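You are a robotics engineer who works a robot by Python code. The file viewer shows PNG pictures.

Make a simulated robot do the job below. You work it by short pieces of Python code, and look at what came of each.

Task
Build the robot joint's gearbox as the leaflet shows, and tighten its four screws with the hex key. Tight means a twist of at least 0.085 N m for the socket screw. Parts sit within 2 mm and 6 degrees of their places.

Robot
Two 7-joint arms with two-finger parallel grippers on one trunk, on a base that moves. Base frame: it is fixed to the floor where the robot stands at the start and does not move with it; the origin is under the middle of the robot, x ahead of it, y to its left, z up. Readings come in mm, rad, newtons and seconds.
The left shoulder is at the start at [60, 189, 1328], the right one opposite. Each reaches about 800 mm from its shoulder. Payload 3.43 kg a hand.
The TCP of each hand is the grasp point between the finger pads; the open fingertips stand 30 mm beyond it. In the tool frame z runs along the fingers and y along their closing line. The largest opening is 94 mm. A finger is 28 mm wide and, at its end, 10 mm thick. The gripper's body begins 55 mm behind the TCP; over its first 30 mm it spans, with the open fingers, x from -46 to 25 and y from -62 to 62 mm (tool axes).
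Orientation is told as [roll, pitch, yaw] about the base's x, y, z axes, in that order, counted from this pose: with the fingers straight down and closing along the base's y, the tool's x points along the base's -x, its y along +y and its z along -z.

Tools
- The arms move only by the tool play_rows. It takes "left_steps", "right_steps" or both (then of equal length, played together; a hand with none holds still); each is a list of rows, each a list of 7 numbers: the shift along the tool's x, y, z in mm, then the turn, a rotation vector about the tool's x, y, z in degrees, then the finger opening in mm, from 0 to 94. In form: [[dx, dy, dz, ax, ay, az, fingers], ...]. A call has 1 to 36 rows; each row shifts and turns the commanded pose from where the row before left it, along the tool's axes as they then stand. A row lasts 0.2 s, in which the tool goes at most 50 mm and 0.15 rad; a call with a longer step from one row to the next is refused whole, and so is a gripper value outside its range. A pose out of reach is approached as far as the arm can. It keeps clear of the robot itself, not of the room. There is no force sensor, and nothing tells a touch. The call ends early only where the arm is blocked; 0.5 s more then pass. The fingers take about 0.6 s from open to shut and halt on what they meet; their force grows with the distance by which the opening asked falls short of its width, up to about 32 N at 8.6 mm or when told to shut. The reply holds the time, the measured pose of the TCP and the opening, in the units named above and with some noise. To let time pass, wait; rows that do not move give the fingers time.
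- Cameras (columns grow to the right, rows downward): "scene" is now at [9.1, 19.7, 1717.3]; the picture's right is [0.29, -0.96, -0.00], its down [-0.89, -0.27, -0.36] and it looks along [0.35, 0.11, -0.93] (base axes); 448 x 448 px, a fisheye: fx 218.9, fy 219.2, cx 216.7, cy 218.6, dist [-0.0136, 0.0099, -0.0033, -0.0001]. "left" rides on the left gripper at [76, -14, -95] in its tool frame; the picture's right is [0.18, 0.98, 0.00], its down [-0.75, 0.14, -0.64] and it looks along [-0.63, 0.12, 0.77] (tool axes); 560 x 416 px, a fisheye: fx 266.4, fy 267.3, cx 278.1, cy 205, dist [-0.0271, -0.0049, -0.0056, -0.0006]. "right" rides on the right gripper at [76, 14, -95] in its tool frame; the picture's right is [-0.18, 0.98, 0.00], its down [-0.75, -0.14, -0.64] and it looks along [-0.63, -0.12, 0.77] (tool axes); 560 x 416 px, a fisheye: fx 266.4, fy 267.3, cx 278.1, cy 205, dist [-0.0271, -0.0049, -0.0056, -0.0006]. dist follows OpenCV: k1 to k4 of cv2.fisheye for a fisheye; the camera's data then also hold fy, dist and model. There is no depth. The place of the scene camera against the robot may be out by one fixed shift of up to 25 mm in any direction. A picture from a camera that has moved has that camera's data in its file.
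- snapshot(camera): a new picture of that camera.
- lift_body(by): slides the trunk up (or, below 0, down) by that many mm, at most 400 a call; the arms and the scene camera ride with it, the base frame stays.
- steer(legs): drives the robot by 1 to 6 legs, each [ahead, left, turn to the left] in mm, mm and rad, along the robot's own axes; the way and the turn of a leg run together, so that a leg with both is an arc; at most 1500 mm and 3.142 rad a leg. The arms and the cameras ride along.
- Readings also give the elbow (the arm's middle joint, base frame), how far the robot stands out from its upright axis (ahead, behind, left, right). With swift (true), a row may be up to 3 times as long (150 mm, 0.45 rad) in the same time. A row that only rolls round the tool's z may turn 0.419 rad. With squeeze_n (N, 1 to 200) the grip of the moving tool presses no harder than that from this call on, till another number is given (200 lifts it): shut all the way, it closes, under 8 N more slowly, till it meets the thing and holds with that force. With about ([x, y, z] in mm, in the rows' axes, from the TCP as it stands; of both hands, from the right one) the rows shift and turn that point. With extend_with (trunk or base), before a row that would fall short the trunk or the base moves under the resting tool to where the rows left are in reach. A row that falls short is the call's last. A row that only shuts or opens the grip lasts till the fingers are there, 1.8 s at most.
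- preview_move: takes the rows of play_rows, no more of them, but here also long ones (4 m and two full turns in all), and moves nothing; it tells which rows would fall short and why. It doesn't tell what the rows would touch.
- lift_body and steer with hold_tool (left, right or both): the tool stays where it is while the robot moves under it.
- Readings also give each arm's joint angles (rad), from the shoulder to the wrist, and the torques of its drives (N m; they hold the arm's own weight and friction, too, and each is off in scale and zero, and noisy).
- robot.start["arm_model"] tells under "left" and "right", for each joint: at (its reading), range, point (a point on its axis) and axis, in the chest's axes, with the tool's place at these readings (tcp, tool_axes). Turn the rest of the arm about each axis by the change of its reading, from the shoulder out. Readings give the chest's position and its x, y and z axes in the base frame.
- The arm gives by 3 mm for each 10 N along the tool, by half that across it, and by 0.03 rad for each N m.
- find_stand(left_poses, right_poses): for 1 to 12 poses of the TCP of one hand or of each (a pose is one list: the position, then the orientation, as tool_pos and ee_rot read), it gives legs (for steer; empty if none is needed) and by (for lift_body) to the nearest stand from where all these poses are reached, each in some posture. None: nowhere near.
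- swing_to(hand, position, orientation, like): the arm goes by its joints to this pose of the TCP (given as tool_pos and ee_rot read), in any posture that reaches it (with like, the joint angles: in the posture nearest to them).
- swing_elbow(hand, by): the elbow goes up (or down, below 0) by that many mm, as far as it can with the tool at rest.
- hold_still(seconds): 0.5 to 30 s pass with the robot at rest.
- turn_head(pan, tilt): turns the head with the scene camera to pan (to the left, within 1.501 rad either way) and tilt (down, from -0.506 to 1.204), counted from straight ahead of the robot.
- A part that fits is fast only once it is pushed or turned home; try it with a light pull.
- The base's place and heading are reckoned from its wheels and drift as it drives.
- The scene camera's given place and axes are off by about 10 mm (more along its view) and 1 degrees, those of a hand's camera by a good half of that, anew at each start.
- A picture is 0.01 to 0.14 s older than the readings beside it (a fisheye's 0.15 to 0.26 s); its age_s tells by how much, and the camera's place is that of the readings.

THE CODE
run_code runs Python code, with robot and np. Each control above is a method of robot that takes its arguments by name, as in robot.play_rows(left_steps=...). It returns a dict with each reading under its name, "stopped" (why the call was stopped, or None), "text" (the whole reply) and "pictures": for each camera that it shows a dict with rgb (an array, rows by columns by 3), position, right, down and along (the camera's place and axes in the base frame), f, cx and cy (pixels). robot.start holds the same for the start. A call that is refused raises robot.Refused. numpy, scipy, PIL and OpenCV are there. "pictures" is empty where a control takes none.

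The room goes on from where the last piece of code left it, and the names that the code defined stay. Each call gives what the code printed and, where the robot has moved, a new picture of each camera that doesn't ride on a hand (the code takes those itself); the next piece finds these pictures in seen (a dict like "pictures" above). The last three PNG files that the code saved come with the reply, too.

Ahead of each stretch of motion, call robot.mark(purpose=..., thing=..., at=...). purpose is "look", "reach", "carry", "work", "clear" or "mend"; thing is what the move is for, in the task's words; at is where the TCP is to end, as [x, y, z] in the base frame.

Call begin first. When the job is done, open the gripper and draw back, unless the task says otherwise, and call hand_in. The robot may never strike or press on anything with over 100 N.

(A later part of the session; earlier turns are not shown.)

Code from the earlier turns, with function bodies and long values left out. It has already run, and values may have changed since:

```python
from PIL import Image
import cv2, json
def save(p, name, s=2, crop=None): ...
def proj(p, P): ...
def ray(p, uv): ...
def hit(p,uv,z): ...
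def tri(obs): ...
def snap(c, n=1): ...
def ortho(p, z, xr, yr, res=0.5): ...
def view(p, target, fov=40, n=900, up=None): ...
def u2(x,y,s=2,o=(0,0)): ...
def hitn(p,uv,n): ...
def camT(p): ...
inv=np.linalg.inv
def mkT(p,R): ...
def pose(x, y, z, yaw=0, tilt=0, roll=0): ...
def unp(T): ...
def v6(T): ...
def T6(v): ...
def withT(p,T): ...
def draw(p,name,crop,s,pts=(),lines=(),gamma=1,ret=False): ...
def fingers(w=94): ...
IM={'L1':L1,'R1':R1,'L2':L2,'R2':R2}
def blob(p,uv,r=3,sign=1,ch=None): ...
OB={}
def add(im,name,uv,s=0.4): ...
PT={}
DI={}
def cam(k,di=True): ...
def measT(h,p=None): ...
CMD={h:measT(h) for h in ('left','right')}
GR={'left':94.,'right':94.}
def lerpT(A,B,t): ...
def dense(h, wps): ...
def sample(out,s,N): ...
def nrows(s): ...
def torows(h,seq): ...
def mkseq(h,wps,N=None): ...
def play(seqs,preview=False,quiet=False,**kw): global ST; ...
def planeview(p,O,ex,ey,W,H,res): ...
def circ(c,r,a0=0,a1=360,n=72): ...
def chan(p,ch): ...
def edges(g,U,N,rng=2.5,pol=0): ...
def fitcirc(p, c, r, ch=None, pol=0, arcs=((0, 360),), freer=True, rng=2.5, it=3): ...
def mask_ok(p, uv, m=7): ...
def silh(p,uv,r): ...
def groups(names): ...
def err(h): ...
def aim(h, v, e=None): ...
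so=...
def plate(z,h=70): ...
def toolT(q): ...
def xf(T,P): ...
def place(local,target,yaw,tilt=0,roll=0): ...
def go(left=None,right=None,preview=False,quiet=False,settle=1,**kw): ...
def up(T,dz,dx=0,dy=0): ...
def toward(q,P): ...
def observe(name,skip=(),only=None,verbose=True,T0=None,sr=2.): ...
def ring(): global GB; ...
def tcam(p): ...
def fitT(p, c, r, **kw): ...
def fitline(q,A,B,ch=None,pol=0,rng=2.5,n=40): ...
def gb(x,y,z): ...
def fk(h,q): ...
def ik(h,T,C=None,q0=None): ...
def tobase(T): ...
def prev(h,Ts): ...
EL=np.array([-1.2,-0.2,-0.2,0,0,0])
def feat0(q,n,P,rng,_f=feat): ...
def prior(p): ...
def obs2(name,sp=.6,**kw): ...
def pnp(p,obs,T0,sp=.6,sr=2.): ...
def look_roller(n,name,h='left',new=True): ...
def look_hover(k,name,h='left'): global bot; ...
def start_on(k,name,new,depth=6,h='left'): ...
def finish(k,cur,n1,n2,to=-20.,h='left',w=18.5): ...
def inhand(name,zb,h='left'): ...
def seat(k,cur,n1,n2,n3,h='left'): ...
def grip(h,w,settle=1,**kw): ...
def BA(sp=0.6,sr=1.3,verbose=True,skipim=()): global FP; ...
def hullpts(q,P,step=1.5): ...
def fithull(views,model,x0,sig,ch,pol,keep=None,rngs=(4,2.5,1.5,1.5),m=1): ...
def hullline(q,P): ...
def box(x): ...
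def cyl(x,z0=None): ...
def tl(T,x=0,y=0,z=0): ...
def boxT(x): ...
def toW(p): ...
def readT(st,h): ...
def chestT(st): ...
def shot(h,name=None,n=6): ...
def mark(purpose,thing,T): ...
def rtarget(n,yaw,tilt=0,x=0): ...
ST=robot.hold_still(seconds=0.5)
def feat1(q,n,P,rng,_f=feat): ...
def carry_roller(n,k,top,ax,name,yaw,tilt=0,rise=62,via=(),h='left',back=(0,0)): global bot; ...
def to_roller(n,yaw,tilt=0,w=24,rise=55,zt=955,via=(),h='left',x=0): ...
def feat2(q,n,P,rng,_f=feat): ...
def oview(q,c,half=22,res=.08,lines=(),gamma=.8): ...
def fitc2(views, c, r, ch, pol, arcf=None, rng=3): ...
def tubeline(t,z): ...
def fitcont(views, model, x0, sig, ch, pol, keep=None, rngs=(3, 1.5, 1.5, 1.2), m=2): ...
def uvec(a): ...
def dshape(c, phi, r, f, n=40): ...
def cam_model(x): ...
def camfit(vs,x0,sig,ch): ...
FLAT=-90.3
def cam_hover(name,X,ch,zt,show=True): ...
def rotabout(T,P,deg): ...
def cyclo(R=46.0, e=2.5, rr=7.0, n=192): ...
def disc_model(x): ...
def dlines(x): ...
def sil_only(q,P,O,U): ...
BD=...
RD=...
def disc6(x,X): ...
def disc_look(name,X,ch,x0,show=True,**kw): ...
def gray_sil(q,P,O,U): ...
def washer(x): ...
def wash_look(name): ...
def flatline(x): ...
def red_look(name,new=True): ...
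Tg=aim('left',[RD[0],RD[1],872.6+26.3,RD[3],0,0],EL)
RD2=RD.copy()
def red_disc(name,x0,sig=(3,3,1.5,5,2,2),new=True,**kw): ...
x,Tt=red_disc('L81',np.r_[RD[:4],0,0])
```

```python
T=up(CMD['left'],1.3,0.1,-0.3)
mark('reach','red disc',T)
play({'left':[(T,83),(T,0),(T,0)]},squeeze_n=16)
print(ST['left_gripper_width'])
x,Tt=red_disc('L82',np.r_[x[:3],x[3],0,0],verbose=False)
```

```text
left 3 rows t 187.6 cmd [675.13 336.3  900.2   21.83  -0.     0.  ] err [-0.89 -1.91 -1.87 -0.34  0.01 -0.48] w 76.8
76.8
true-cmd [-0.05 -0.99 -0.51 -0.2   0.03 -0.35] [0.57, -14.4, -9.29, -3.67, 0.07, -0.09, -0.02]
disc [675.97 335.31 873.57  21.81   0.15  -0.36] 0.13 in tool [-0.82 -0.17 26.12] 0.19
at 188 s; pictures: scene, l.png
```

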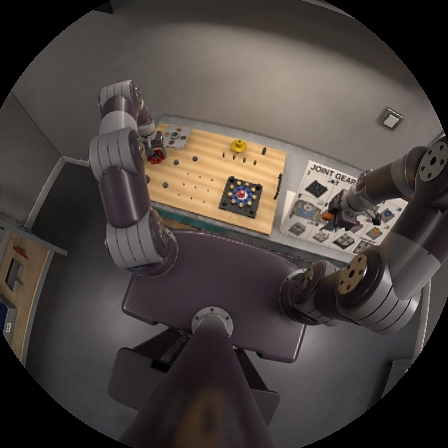

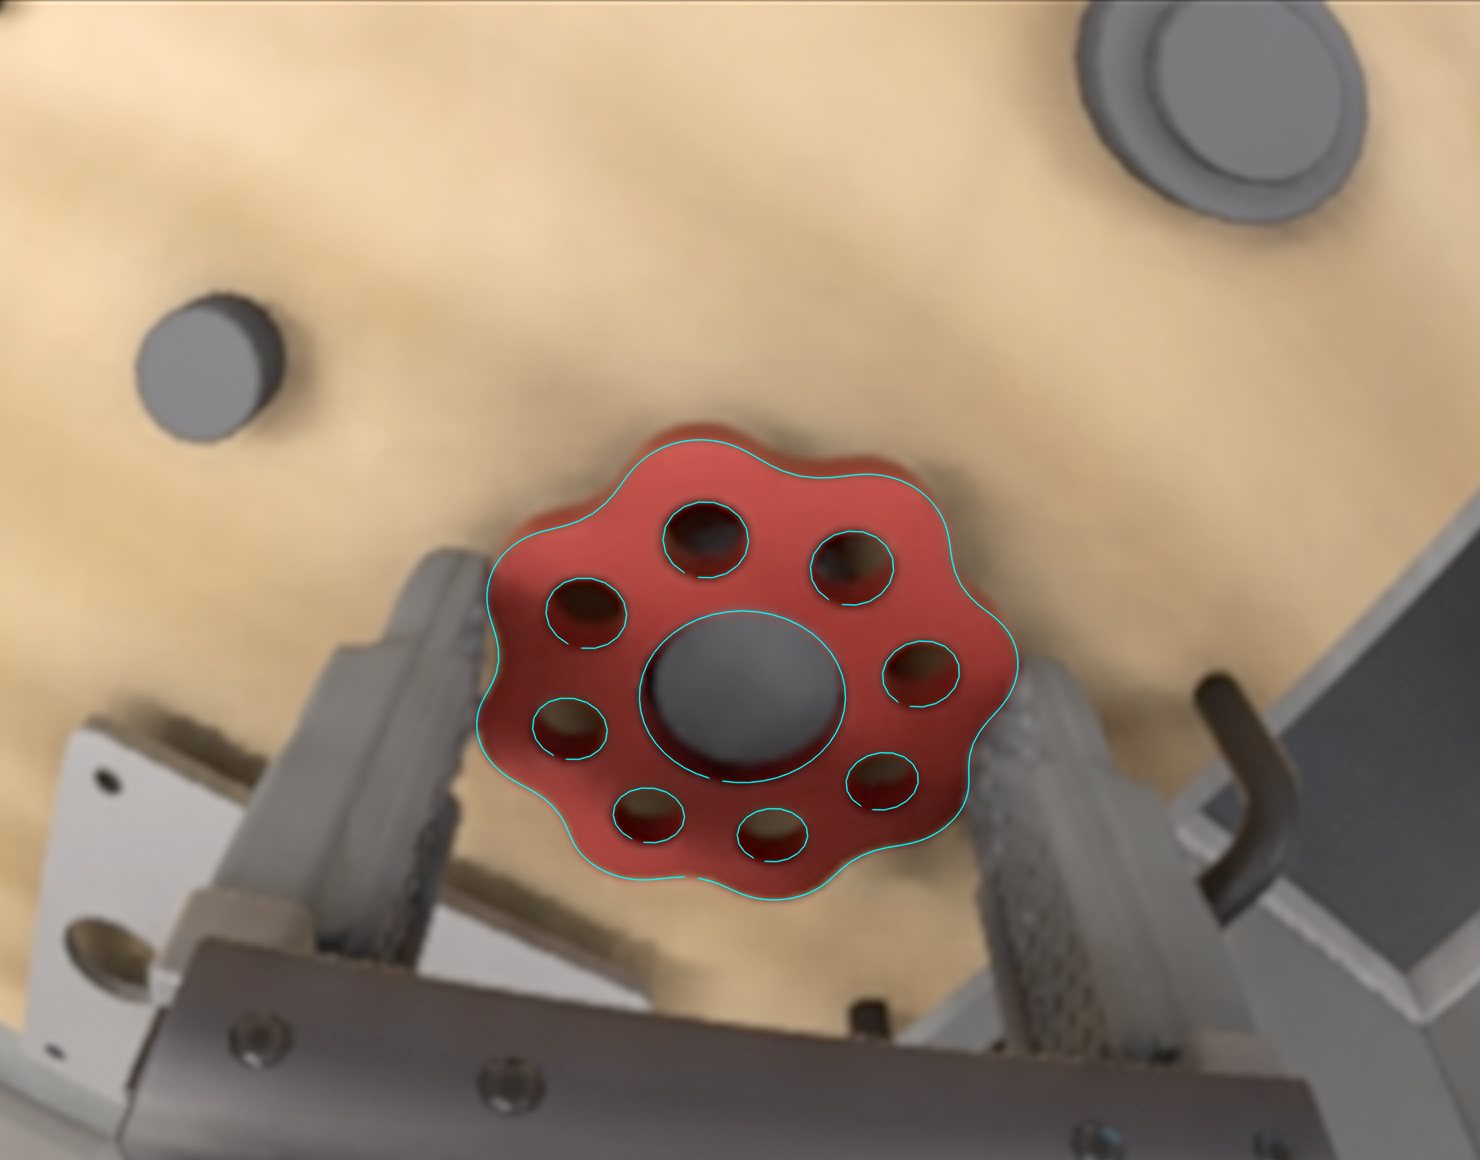

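```python
LOC=xf(inv(Tt),x[:3]); dyaw=x[3]-unp(Tt)[3]
CR=np.r_[GB[:2],0]-2.5*uvec(FLAT); print(CR)
EL[:]=[1.0,-0.7,0.2,0,0,0]
Tg=place(LOC,CR+[0,0,906.5],-22.8-dyaw); Th=aim('left',unp(Tg),EL)
mark('carry','red disc',Th)
wp=[(up(CMD['left'],62),None,30,30),(up(Th,34),None,48,25),(Th,None,14)]
go(left=wp,settle=3)
x,Tt=red_disc('L83',lambda Tt:np.r_[xf(Tt,LOC),unp(Tt)[3]+dyaw,0,0],skip=['pin%d'%k for k in range(5)])
print('off',x[:2]-CR[:2],x[3]+22.8)
```

```text
[592.74 -55.95   0.  ]
left 17 rows t 191.9 cmd [591.05 -54.77 932.42 -22.99  -0.     0.  ] err [-0.41 -0.55 -0.31 -0.27  0.04 -0.31] w 76.8
L83 DI [-0.41  1.45  0.67 -0.52  3.92 -1.35] {'pin5': [0.2, -0.2], 'pin6': [0.0, 0.0], 'pin7': [0.2, 0.1], 'p01': [-0.0, -0.0], 'p10': [0.1, 0.1], 'p11': [0.1, 0.0], 'p12': [0.0, -0.1], 'p20': [-0.0, 0.0], 'p21': [-0.0, -0.0], 'p22': [0.1, -0.1], 'so0': [-0.1, 0.0], 'so3': [-0.1, 0.1]}
true-cmd [ 1.16 -0.75  0.16 -0.06  0.04 -0.18] [-0.34, -12.12, -8.07, -2.34, 0.01, 0.01, -0.01]
disc [592.63 -56.09 907.08 -22.89  -0.03   0.01] 0.14 in tool [-0.59 -0.28 25.5 ] 0.16
off [-0.11 -0.14] -0.08952829359559544
at 192 s; pictures: scene, l.png
```

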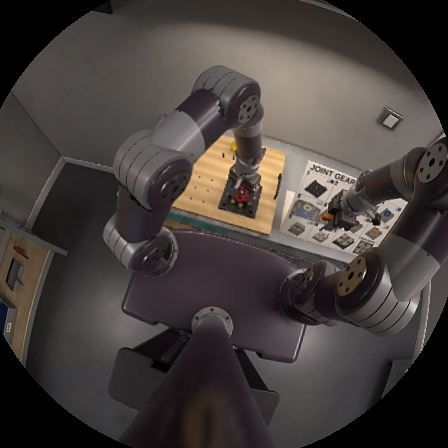

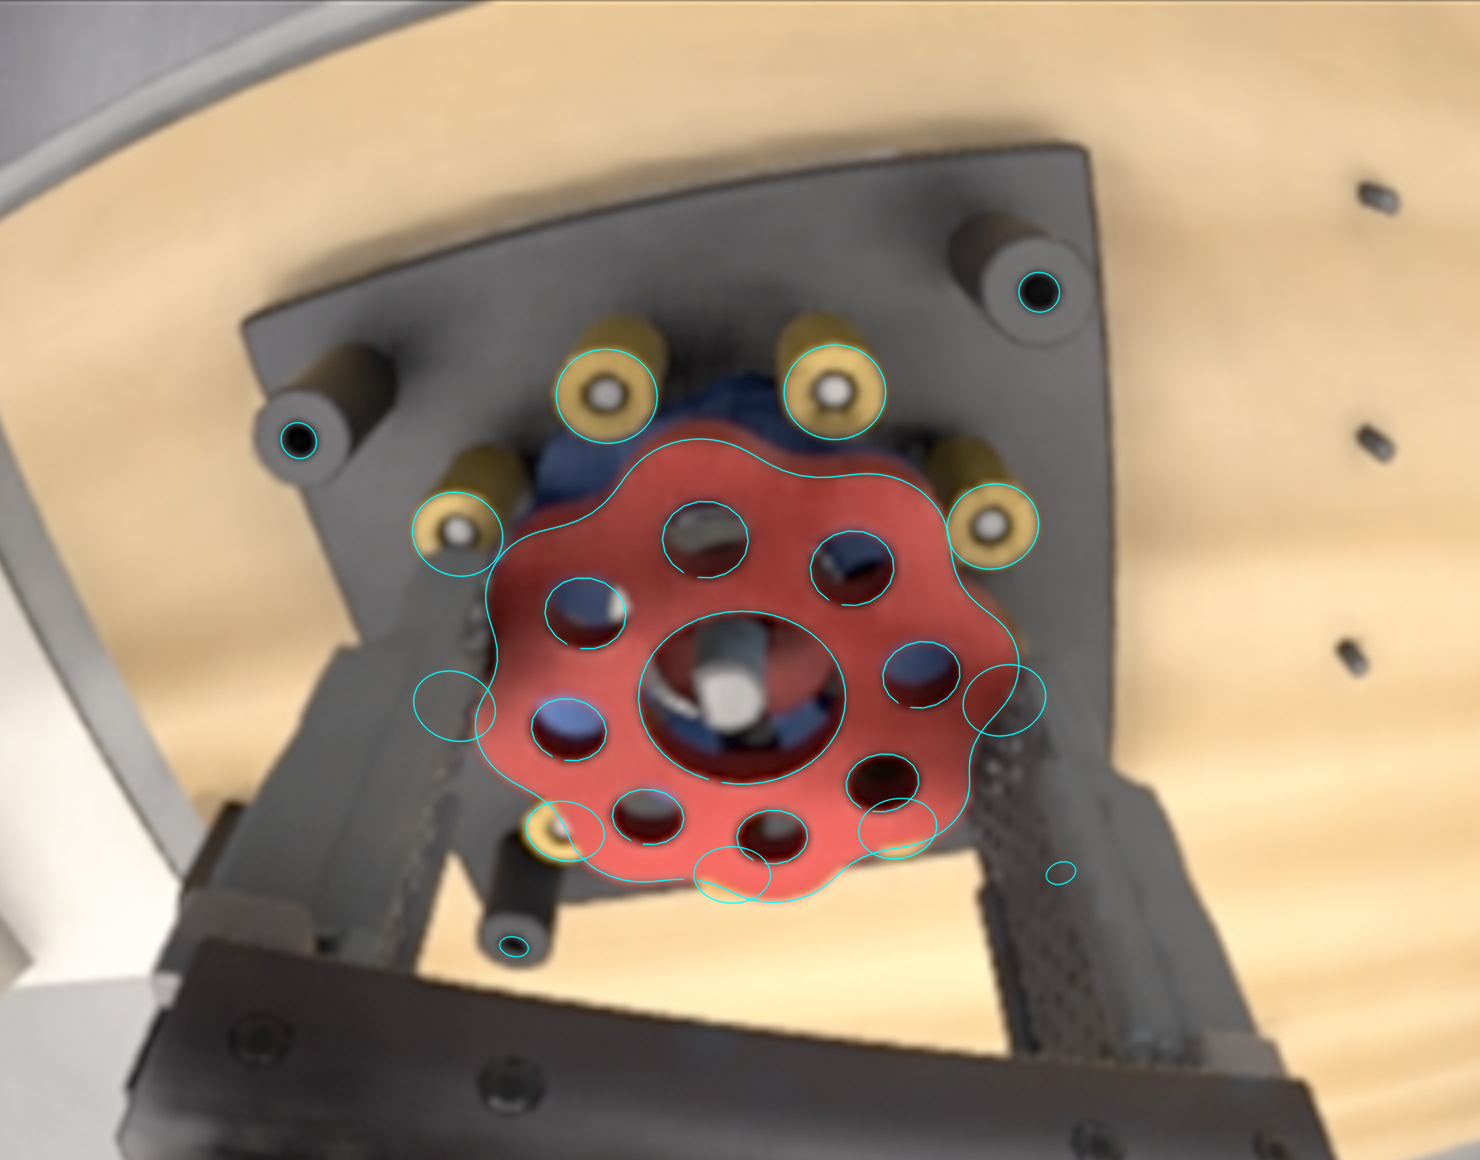

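```python
LOC=xf(inv(Tt),x[:3]); dyaw=x[3]-unp(Tt)[3]
T=up(CMD['left'],926.7-Tt[2,3],0.1,0.1)
mark('carry','red disc',T)
go(left=[(T,None,4)],settle=2)
x,Tt=red_disc('L84',lambda Tt:np.r_[xf(Tt,LOC),unp(Tt)[3]+dyaw,0,0],skip=['pin%d'%k for k in range(5)])
print('off',x[:2]-CR[:2],x[3]+22.8,Tt[2,3])
```

```text
left 5 rows t 193.0 cmd [591.15 -54.67 926.54 -22.99  -0.     0.  ] err [ 0.25 -1.15 -1.19 -0.21  0.   -0.33] w 76.8
L84 DI [-0.62  0.91 -1.24 -0.82  3.2  -0.54] {'pin5': [0.1, -0.2], 'pin6': [-0.0, 0.0], 'pin7': [0.3, -0.0], 'p01': [0.0, 0.1], 'p10': [0.1, 0.1], 'p11': [0.1, 0.1], 'p12': [-0.1, -0.1], 'p20': [0.1, 0.1], 'p21': [-0.0, -0.0], 'p22': [0.0, -0.1], 'so0': [-0.1, 0.0], 'so3': [-0.1, 0.0]}
true-cmd [ 0.19 -1.3   0.43 -0.07  0.02 -0.2 ] [0.2, -11.83, -7.8, -1.88, 0.1, -0.01, 0.01]
disc [591.75 -56.52 901.56 -22.76   0.13   0.01] 0.11 in tool [-0.57 -0.25 25.41] 0.3
off [-0.99 -0.57] 0.04355132920257887 926.9667283357029
at 193 s; pictures: scene, l.png
```

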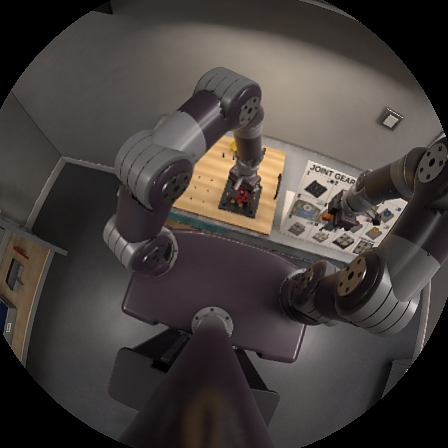

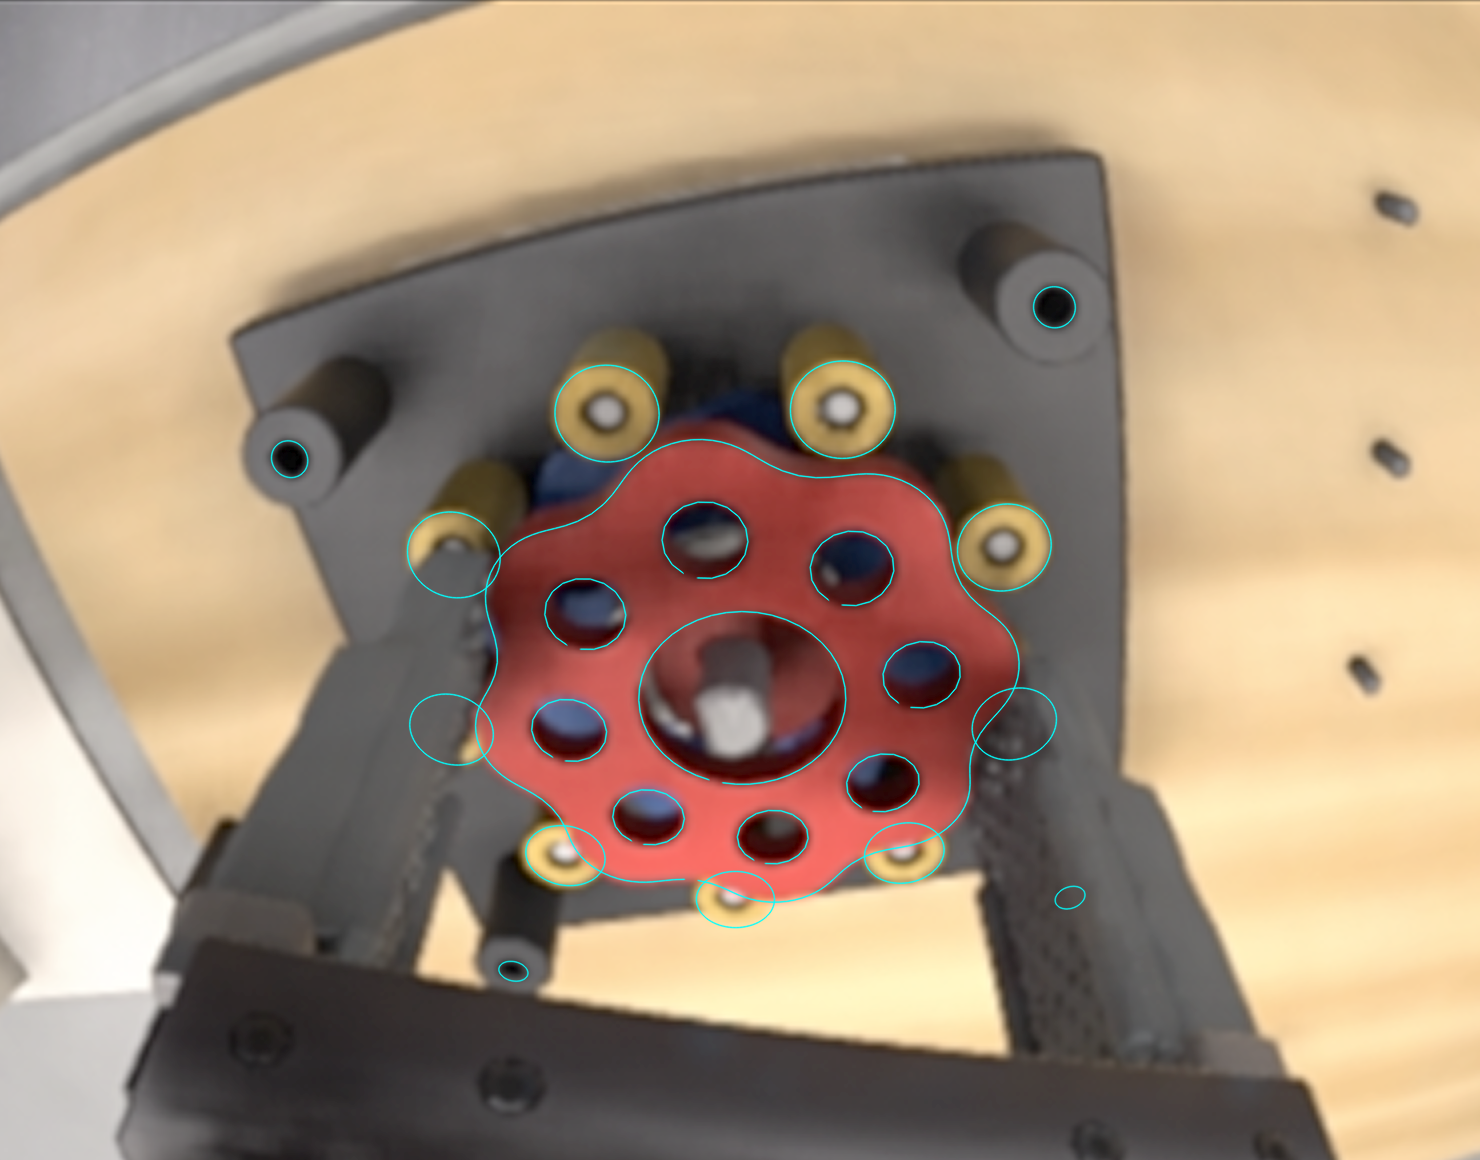

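```python
T=up(CMD['left'],-0.4,0.75,0.45)
mark('carry','red disc',T)
play({'left':[(T,0)]*3})
x,Tt=red_disc('L85',lambda Tt:np.r_[xf(Tt,LOC),unp(Tt)[3]+dyaw,0,0],skip=['pin%d'%k for k in range(5)],verbose=False)
print('off',x[:2]-CR[:2],x[3]+22.8,Tt[2,3])
```

```text
left 3 rows t 193.7 cmd [591.9  -54.22 926.14 -22.99  -0.     0.  ] err [-0.34 -2.31  0.18 -0.15  0.07 -0.42] w 76.8
true-cmd [-0.09 -0.96  0.26 -0.04  0.04 -0.2 ] [0.4, -11.58, -7.84, -2.39, 0.04, -0.03, 0.01]
disc [592.23 -55.73 900.97 -22.81   0.13  -0.09] 0.12 in tool [-0.58 -0.25 25.43] 0.22
off [-0.51  0.22] -0.005732009360688295 926.3996340638732
at 194 s; pictures: scene, l.png
```

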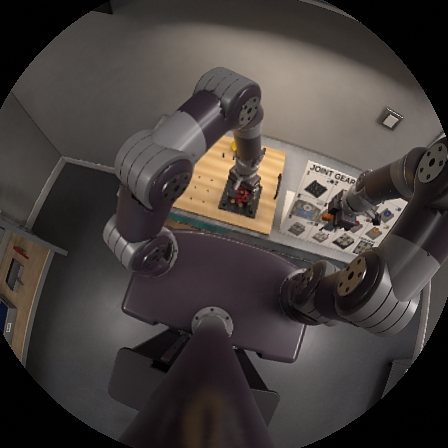

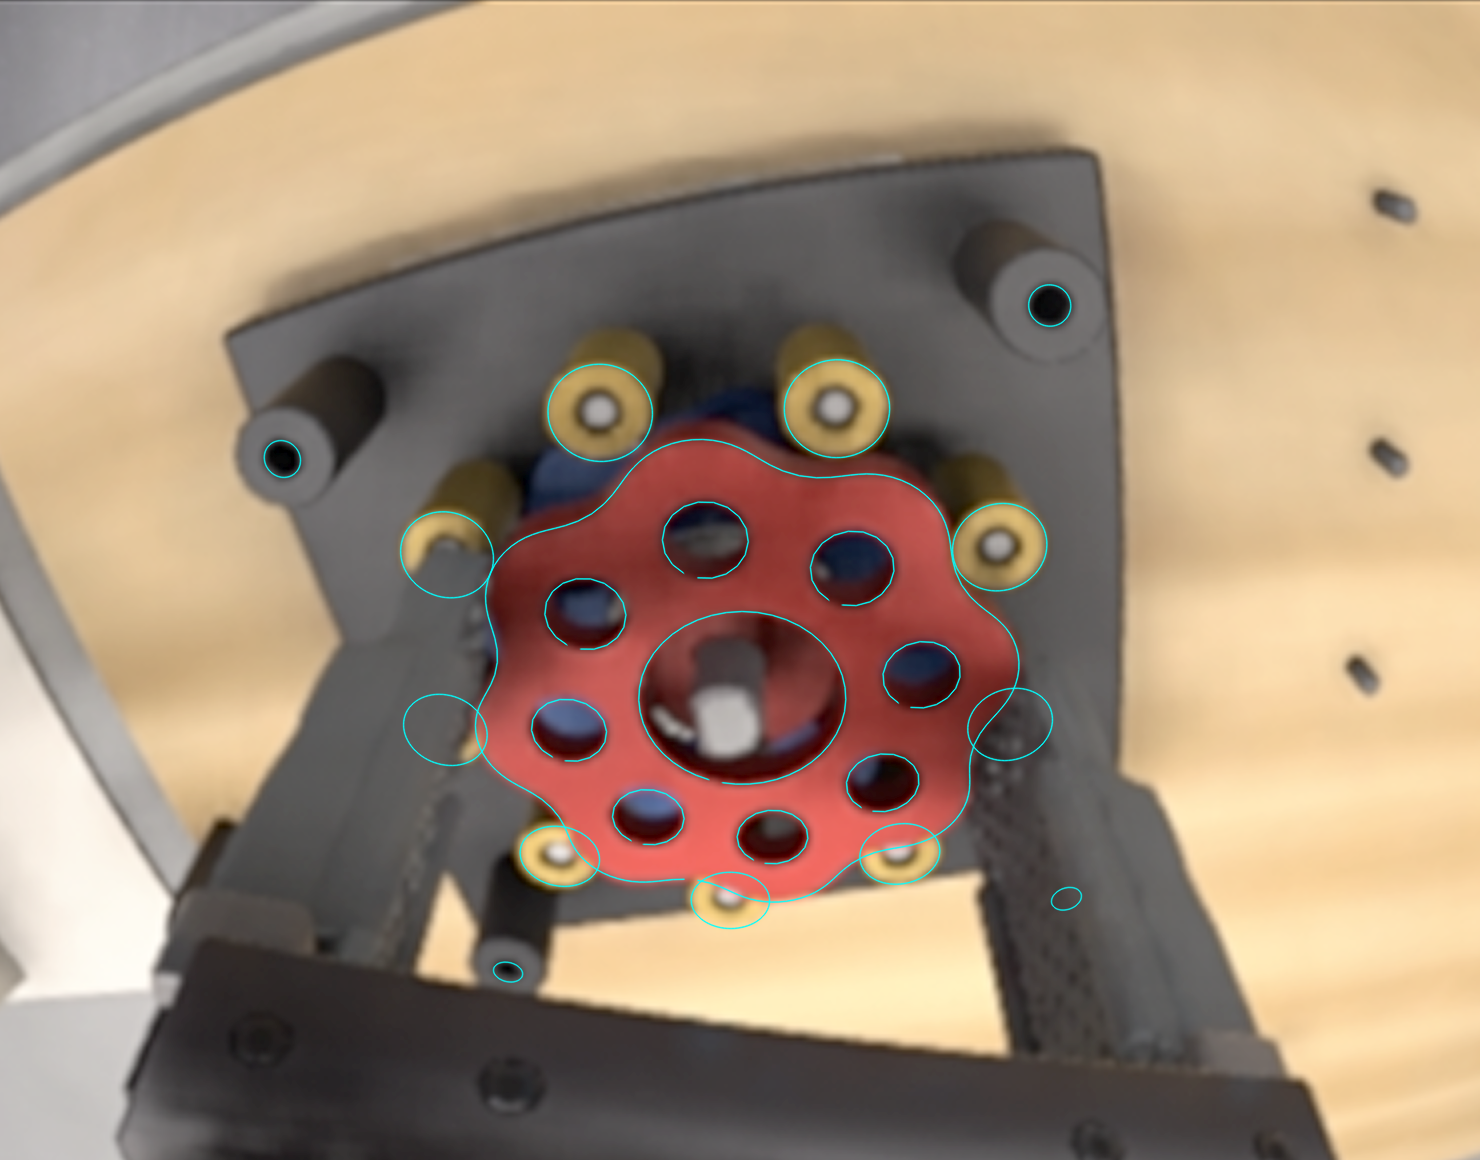

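```python
T=up(CMD['left'],0.1,0.45,-0.1)
play({'left':[(T,0)]*2},quiet=True)
mark('clear','red disc',T)
play({'left':[(T,84)]*3})
x,Tt=red_disc('L86',np.r_[CR[:2],890.3,-22.8,0,0],sig=(3,3,4,5,4,4),verbose=True,skip=['pin0','pin4','pin8'])
print('off',x[:2]-CR[:2],x[3]+22.8,Tt[2,3])
```

```text
left 3 rows t 196.0 cmd [592.35 -54.32 926.24 -22.99  -0.     0.  ] err [-1.17 -0.41 -0.55 -0.18  0.04 -0.  ] w 84.5
L86 DI [-0.26  2.36  0.76 -0.44  1.59 -1.16] {'pin1': [0.3, 0.1], 'pin5': [-0.1, -0.2], 'pin6': [0.1, -0.1], 'pin7': [0.3, -0.1], 'p01': [0.1, 0.1], 'p10': [0.2, 0.1], 'p11': [0.1, 0.1], 'p12': [0.0, -0.0], 'p20': [0.1, 0.1], 'p21': [-0.1, -0.0], 'p22': [-0.0, -0.0], 'so0': [-0.1, 0.1], 'so3': [-0.2, 0.0]}
true-cmd [ 1.1  -0.92  0.43 -0.07  0.05  0.03] [0.09, -11.87, -7.5, -2.02, 0.09, -0.12, 0.03]
disc [592.37 -56.15 891.2  -21.88   0.07  -0.13] 0.1 in tool [ 0.67 -1.28 35.46] 1.17
off [-0.37 -0.2 ] 0.9171226134561508 926.6623527921672
at 196 s; pictures: scene, l.png
```

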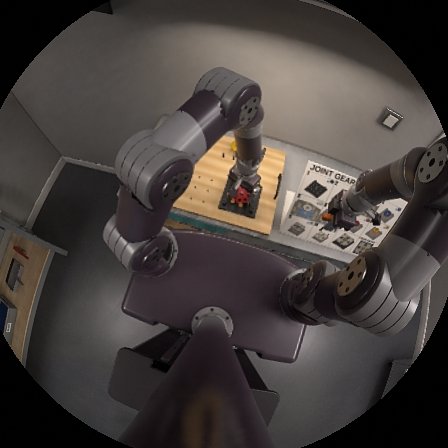

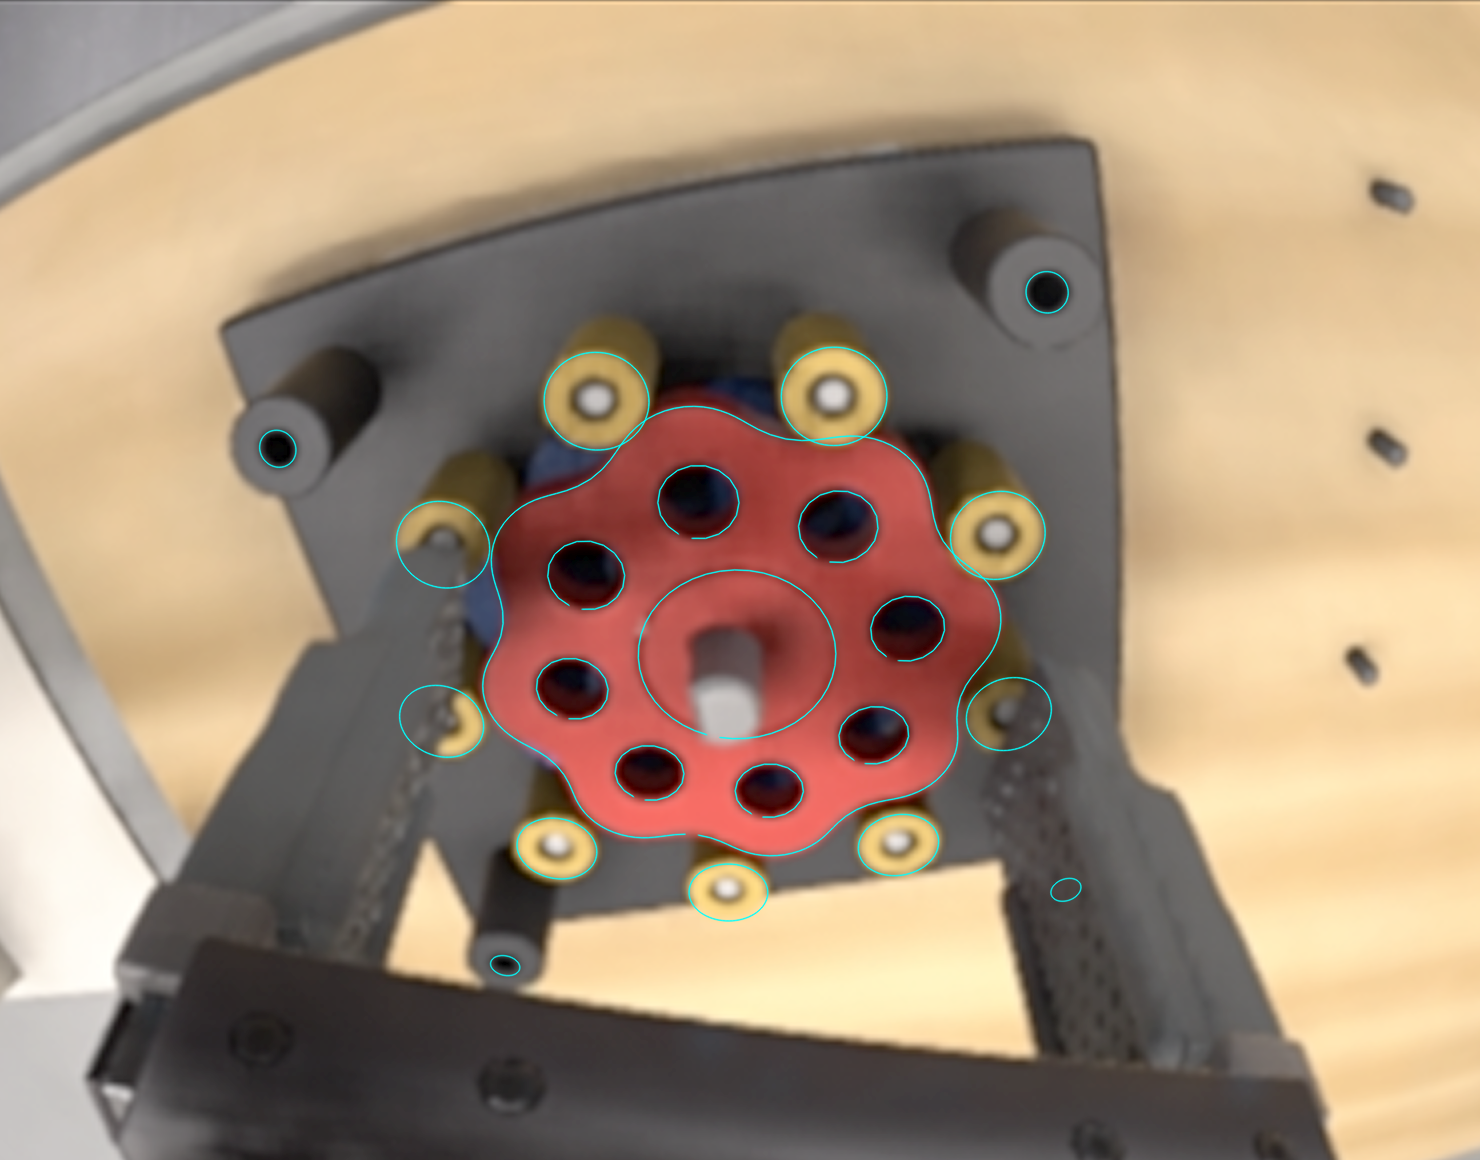

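```python
c=np.array([823.8,10.2,880.])
L=[]
for k,p in IM.items():
    try:
        q=cam(k); u=proj(q,c); d=q['position']-c
        if mask_ok(q,u,6): L.append((round(np.linalg.norm(d)),k,np.round(d).tolist(),np.round(u).tolist()))
    except Exception as e: pass
for l in sorted(L): print(l)
```

```text
(130, 'L40', [-66.0, -53.0, 98.0], [414.0, 125.0])
(130, 'L41g', [-66.0, -53.0, 99.0], [413.0, 124.0])
(157, 'L35', [-68.0, -105.0, 95.0], [506.0, 129.0])
(157, 'L36g', [-68.0, -105.0, 95.0], [505.0, 129.0])
(193, 'L33', [-73.0, -102.0, 147.0], [460.0, 84.0])
(195, 'L34', [-75.0, -104.0, 147.0], [463.0, 87.0])
(195, 'L74', [-126.0, 98.0, 112.0], [92.0, 202.0])
(196, 'L75', [-126.0, 98.0, 113.0], [93.0, 202.0])
(201, 'L25', [-101.0, 136.0, 109.0], [95.0, 192.0])
(201, 'L26g', [-101.0, 136.0, 109.0], [95.0, 192.0])
(230, 'L10', [-151.0, 125.0, 120.0], [30.0, 149.0])
(248, 'R5', [-8.0, -188.0, 161.0], [315.0, 244.0])
(258, 'L45', [-203.0, -106.0, 118.0], [466.0, 258.0])
(258, 'L46g', [-204.0, -106.0, 118.0], [465.0, 257.0])
(296, 'R4', [-23.0, -188.0, 228.0], [305.0, 199.0])
(352, 'L48', [-324.0, 22.0, 137.0], [486.0, 266.0])
(352, 'L49', [-324.0, 21.0, 136.0], [488.0, 267.0])
(358, 'L47', [-324.0, 23.0, 151.0], [482.0, 257.0])
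(361, 'L46', [-322.0, 22.0, 162.0], [479.0, 251.0])
(375, 'L4', [-265.0, 238.0, 119.0], [52.0, 273.0])
(376, 'L5', [-265.0, 239.0, 118.0], [53.0, 272.0])
(399, 'L62', [-337.0, 182.0, 115.0], [17.0, 247.0])
(399, 'L63', [-337.0, 181.0, 115.0], [18.0, 247.0])
(403, 'L3', [-269.0, 237.0, 184.0], [76.0, 239.0])
(712, 'R3', [-442.0, -518.0, 205.0], [515.0, 154.0])
at 196 s; pictures: none, as the robot has not moved
```

```python
ks=['L40','L35','L74','L25','L10','R5','L45','R4','L48']
ims=[]
for k in ks:
    q=cam(k); d=np.linalg.norm(q['position']-c)
    im=view(q,c,fov=2*np.degrees(np.arctan(55/d)),n=500,up=[0,0,1.]); im=np.ascontiguousarray((255*(im/255.)**.8).astype(np.uint8)); cv2.putText(im,k,(10,30),0,1,(255,0,0),2); ims.append(im)
Image.fromarray(np.vstack([np.hstack(ims[i:i+3]) for i in (0,3,6)])).save('y.png')
```

```text
at 196 s; pictures: y.png
```

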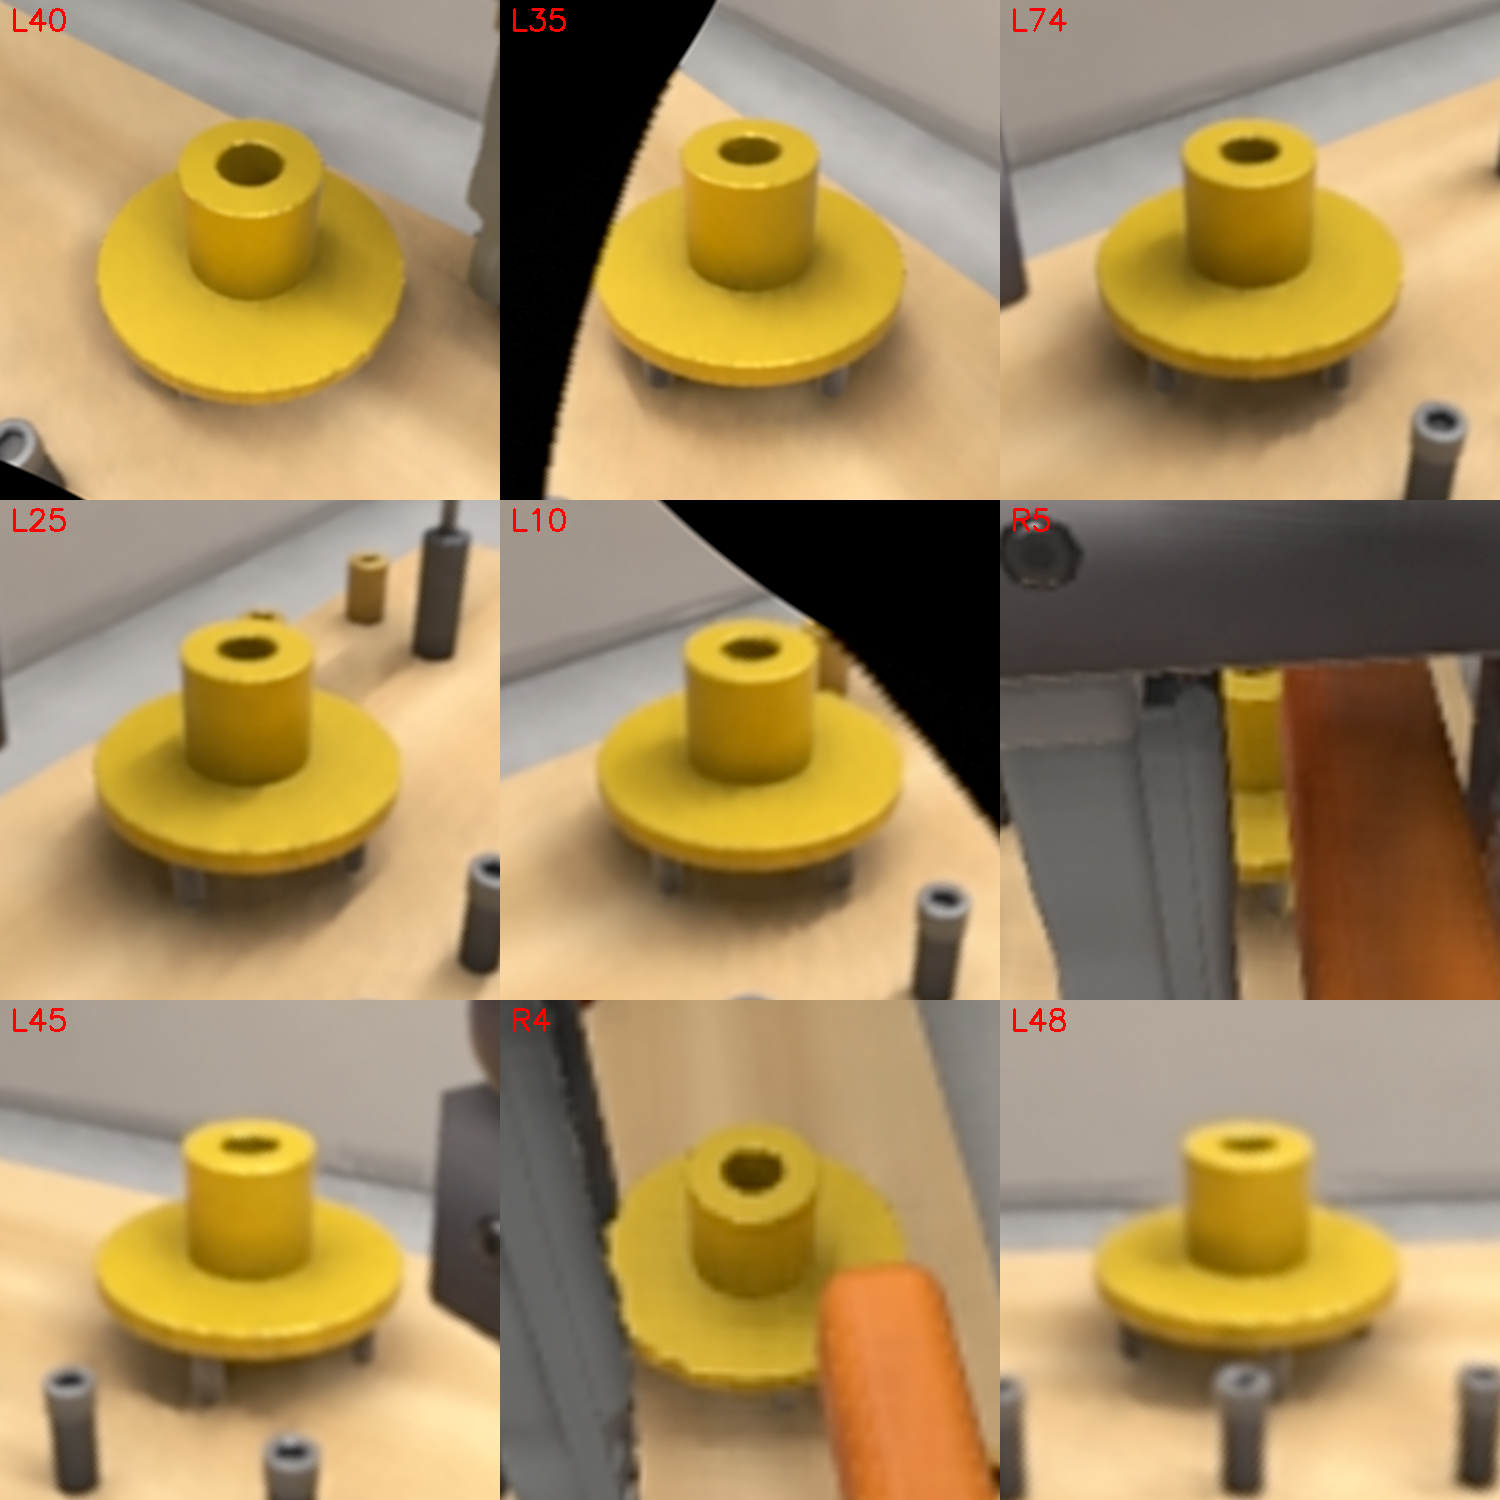

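```python
ks=['L40','L35','L74','L25','L10','L45','L48','L62','L33']
for k in ks: print(k,k in DI, [n for (a,n) in OB if a==k])
V=[cam(k) for k in ['L40','L35','L74','L25','L10','L45','L33']]
print('bore',fitc2(V,[823.8,10.2,904.7],6,(1,1,0),1))
for k in ['L40','L35','L74','L25','L10','L45','L33','L48']:
    print(k,fitcirc(cam(k),[823.8,10.2,904.7],6,(1,1,0),1))
ym=lambda x:np.r_[circ([x[0],x[1],x[2]],x[3],0,355,72),circ([x[0],x[1],x[4]],x[3],0,355,72)]
def kf(q,P,u,N): return np.linalg.norm((proj(q,np.array([823.8,10.2,897]))-u),axis=1)>abs(16*266/np.linalg.norm(q['position']-[823.8,10.2,897]))*1.25
print('flange',fithull(V,ym,[823.8,10.2,879,33,875],[2,2,3,3,3],(1,1,-2),-1,keep=kf))
```

```text
L40 True ['p02', 'yhub', 'tube']
L35 True ['yhub']
L74 True ['yhub']
L25 True ['yhub']
L10 True ['rC', 'rD', 'p22', 'yhub']
L45 True ['rG', 'so1', 'so2', 'yhub']
L48 True ['pin4', 'pin5', 'p10', 'p11', 'p20', 'p21', 'so2', 'so3', 'yhub']
L62 True ['p01', 'p02', 'p10', 'p11', 'p12', 'p20', 'p21']
L33 True []
bore (array([823.79,  10.17, 904.76,   6.01]), 0.37)
L40 (array([823.78,  10.23, 904.7 ]), np.float64(6.168643472389638), 0.20175428286173505)
L35 (array([823.82,  10.35, 904.7 ]), np.float64(6.020803325245193), 0.21433271207438806)
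L74 (array([823.93,  10.08, 904.7 ]), np.float64(5.919422034910676), 0.19605932135413934)
L25 (array([824.34,  10.23, 904.7 ]), np.float64(5.919882255345346), 0.24461336519128496)
L10 (array([823.54,  10.07, 904.7 ]), np.float64(5.70034423514331), 0.17915871550185228)
L45 (array([823.9 ,  10.34, 904.7 ]), np.float64(5.633574208734206), 0.27681211276402273)
L33 (array([824.04,   9.09, 904.7 ]), np.float64(5.57680631060769), 0.4589647580859075)
L48 (array([823.22,  10.53, 904.7 ]), np.float64(5.5625612390616235), 0.1818824283551291)
flange (array([824.05,  10.21, 878.96,  33.31, 872.8 ]), 0.2999247987801399)
at 196 s; pictures: none, as the robot has not moved
```

```python
YC=np.array([823.85,10.2])
def unwrap(q,c,R,z0,z1,a0=60,a1=320,da=.2,dz=.1):
    a=np.arange(a0,a1,da); z=np.arange(z1,z0,-dz)
    P=np.r_[c[:2],0]+R*uvec(a)[None]+z[:,None,None]*np.array([0,0,1.])
    uv=proj(q,P).astype(np.float32); return cv2.remap(q['rgb'],uv[...,0],uv[...,1],cv2.INTER_CUBIC)
ims=[]
for k in ['L35','L74','L25','L10','L45','L48','L49','L62']:
    im=unwrap(cam(k),YC,26.4,852,872,dz=.12); im=np.ascontiguousarray((255*(im/255.)**.7).astype(np.uint8)); cv2.putText(im,k,(10,30),0,1,(255,0,0),2)
    for a in range(60,320,10):
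        cv2.line(im,((a-60)*5,im.shape[0]-8),((a-60)*5,im.shape[0]),(0,0,255),1); 
        if a%30==0: cv2.putText(im,str(a),((a-60)*5-15,im.shape[0]-10),0,.5,(0,0,255),1)
    ims.append(im)
Image.fromarray(np.vstack(ims)).save('y.png')
```

```text
at 196 s; pictures: y.png
```

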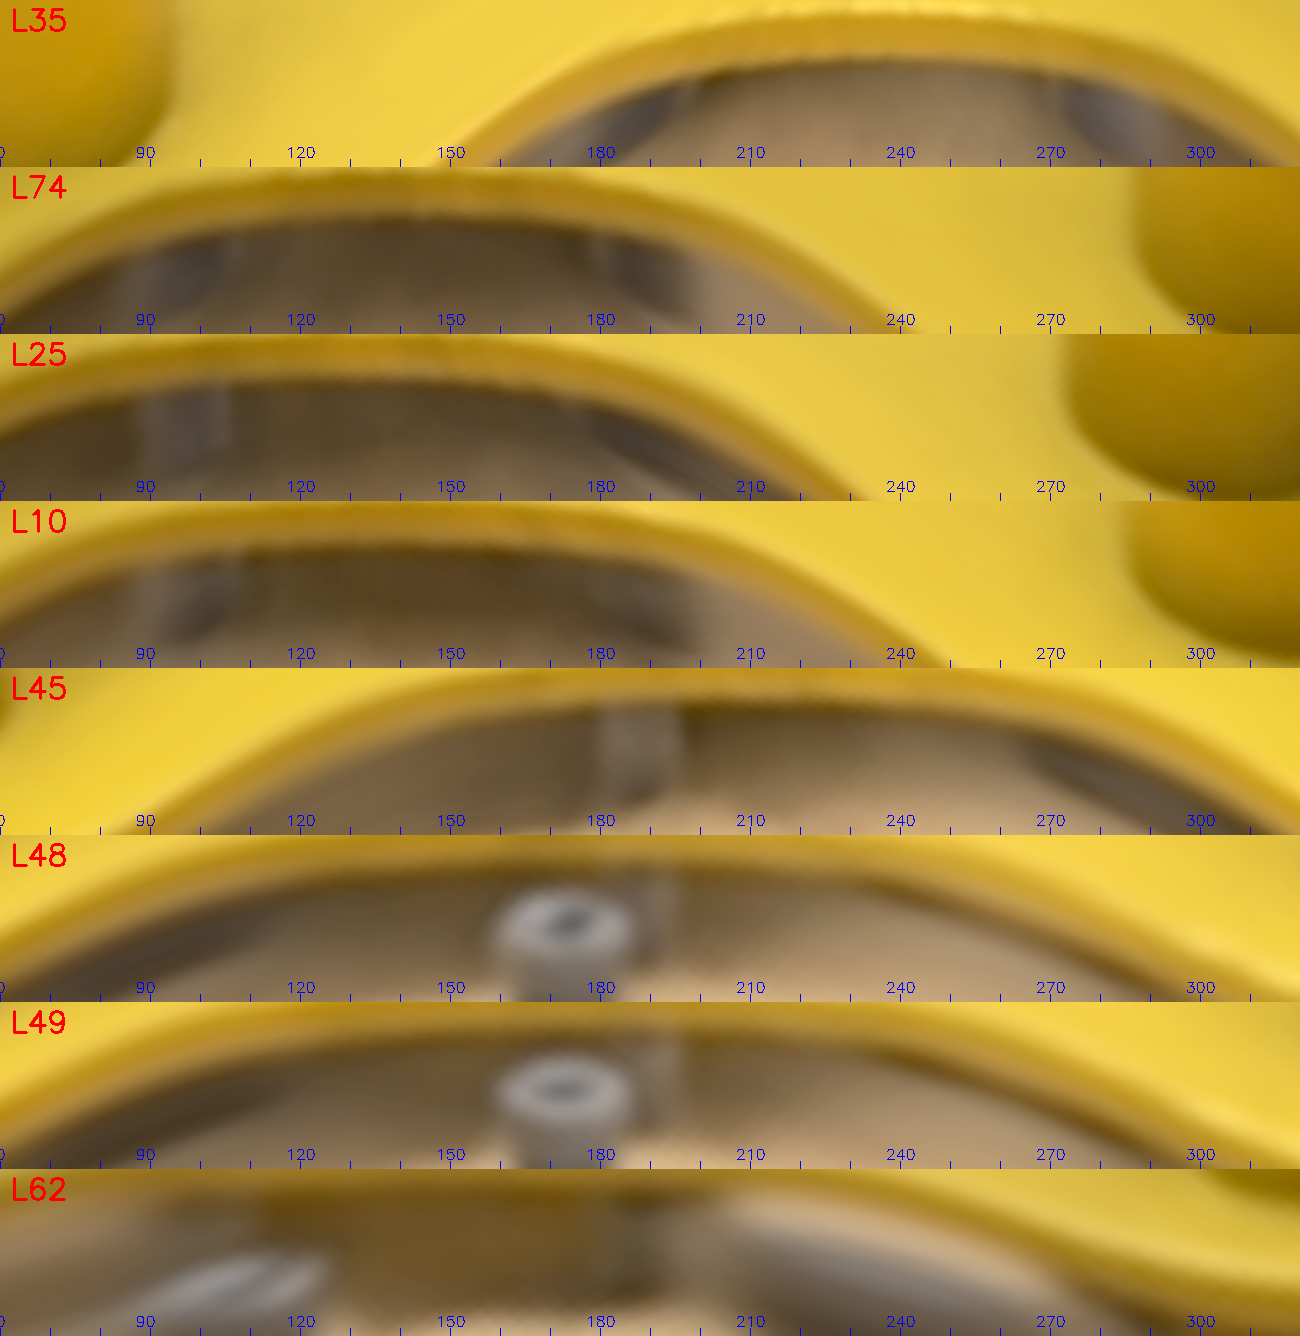

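```python
print([k for k in IM if not k.startswith('L')])
for k in ['R1','R2','R3']:
    p=IM[k]; print(k,p['position'],p['along'])
Image.fromarray(np.vstack([np.hstack([cv2.resize(IM[k]['rgb'],None,fx=1.5,fy=1.5,interpolation=cv2.INTER_CUBIC) for k in kk]) for kk in (['R1','R2'],['R3','R9'])])).save('y.png')
import os; print([f for f in os.listdir('.') if f.endswith('.png')])
```

```text
['R1', 'R2', 'R3', 'R4', 'R5', 'R6', 'R7', 'R8', 'R9']
R1 [ 448.74 -163.01 1268.6 ] [ 0.63 -0.12 -0.77]
R2 [ 446.55 -163.09 1155.6 ] [ 0.63 -0.12 -0.77]
R3 [ 385.23 -505.08 1084.9 ] [ 0.93 -0.12 -0.36]
['r.png', 'l2.png', 'l3.png', 's.png', 'v2.png', 'v.png', 'l.png', 'y.png', 'o.png']
at 196 s; pictures: y.png
```

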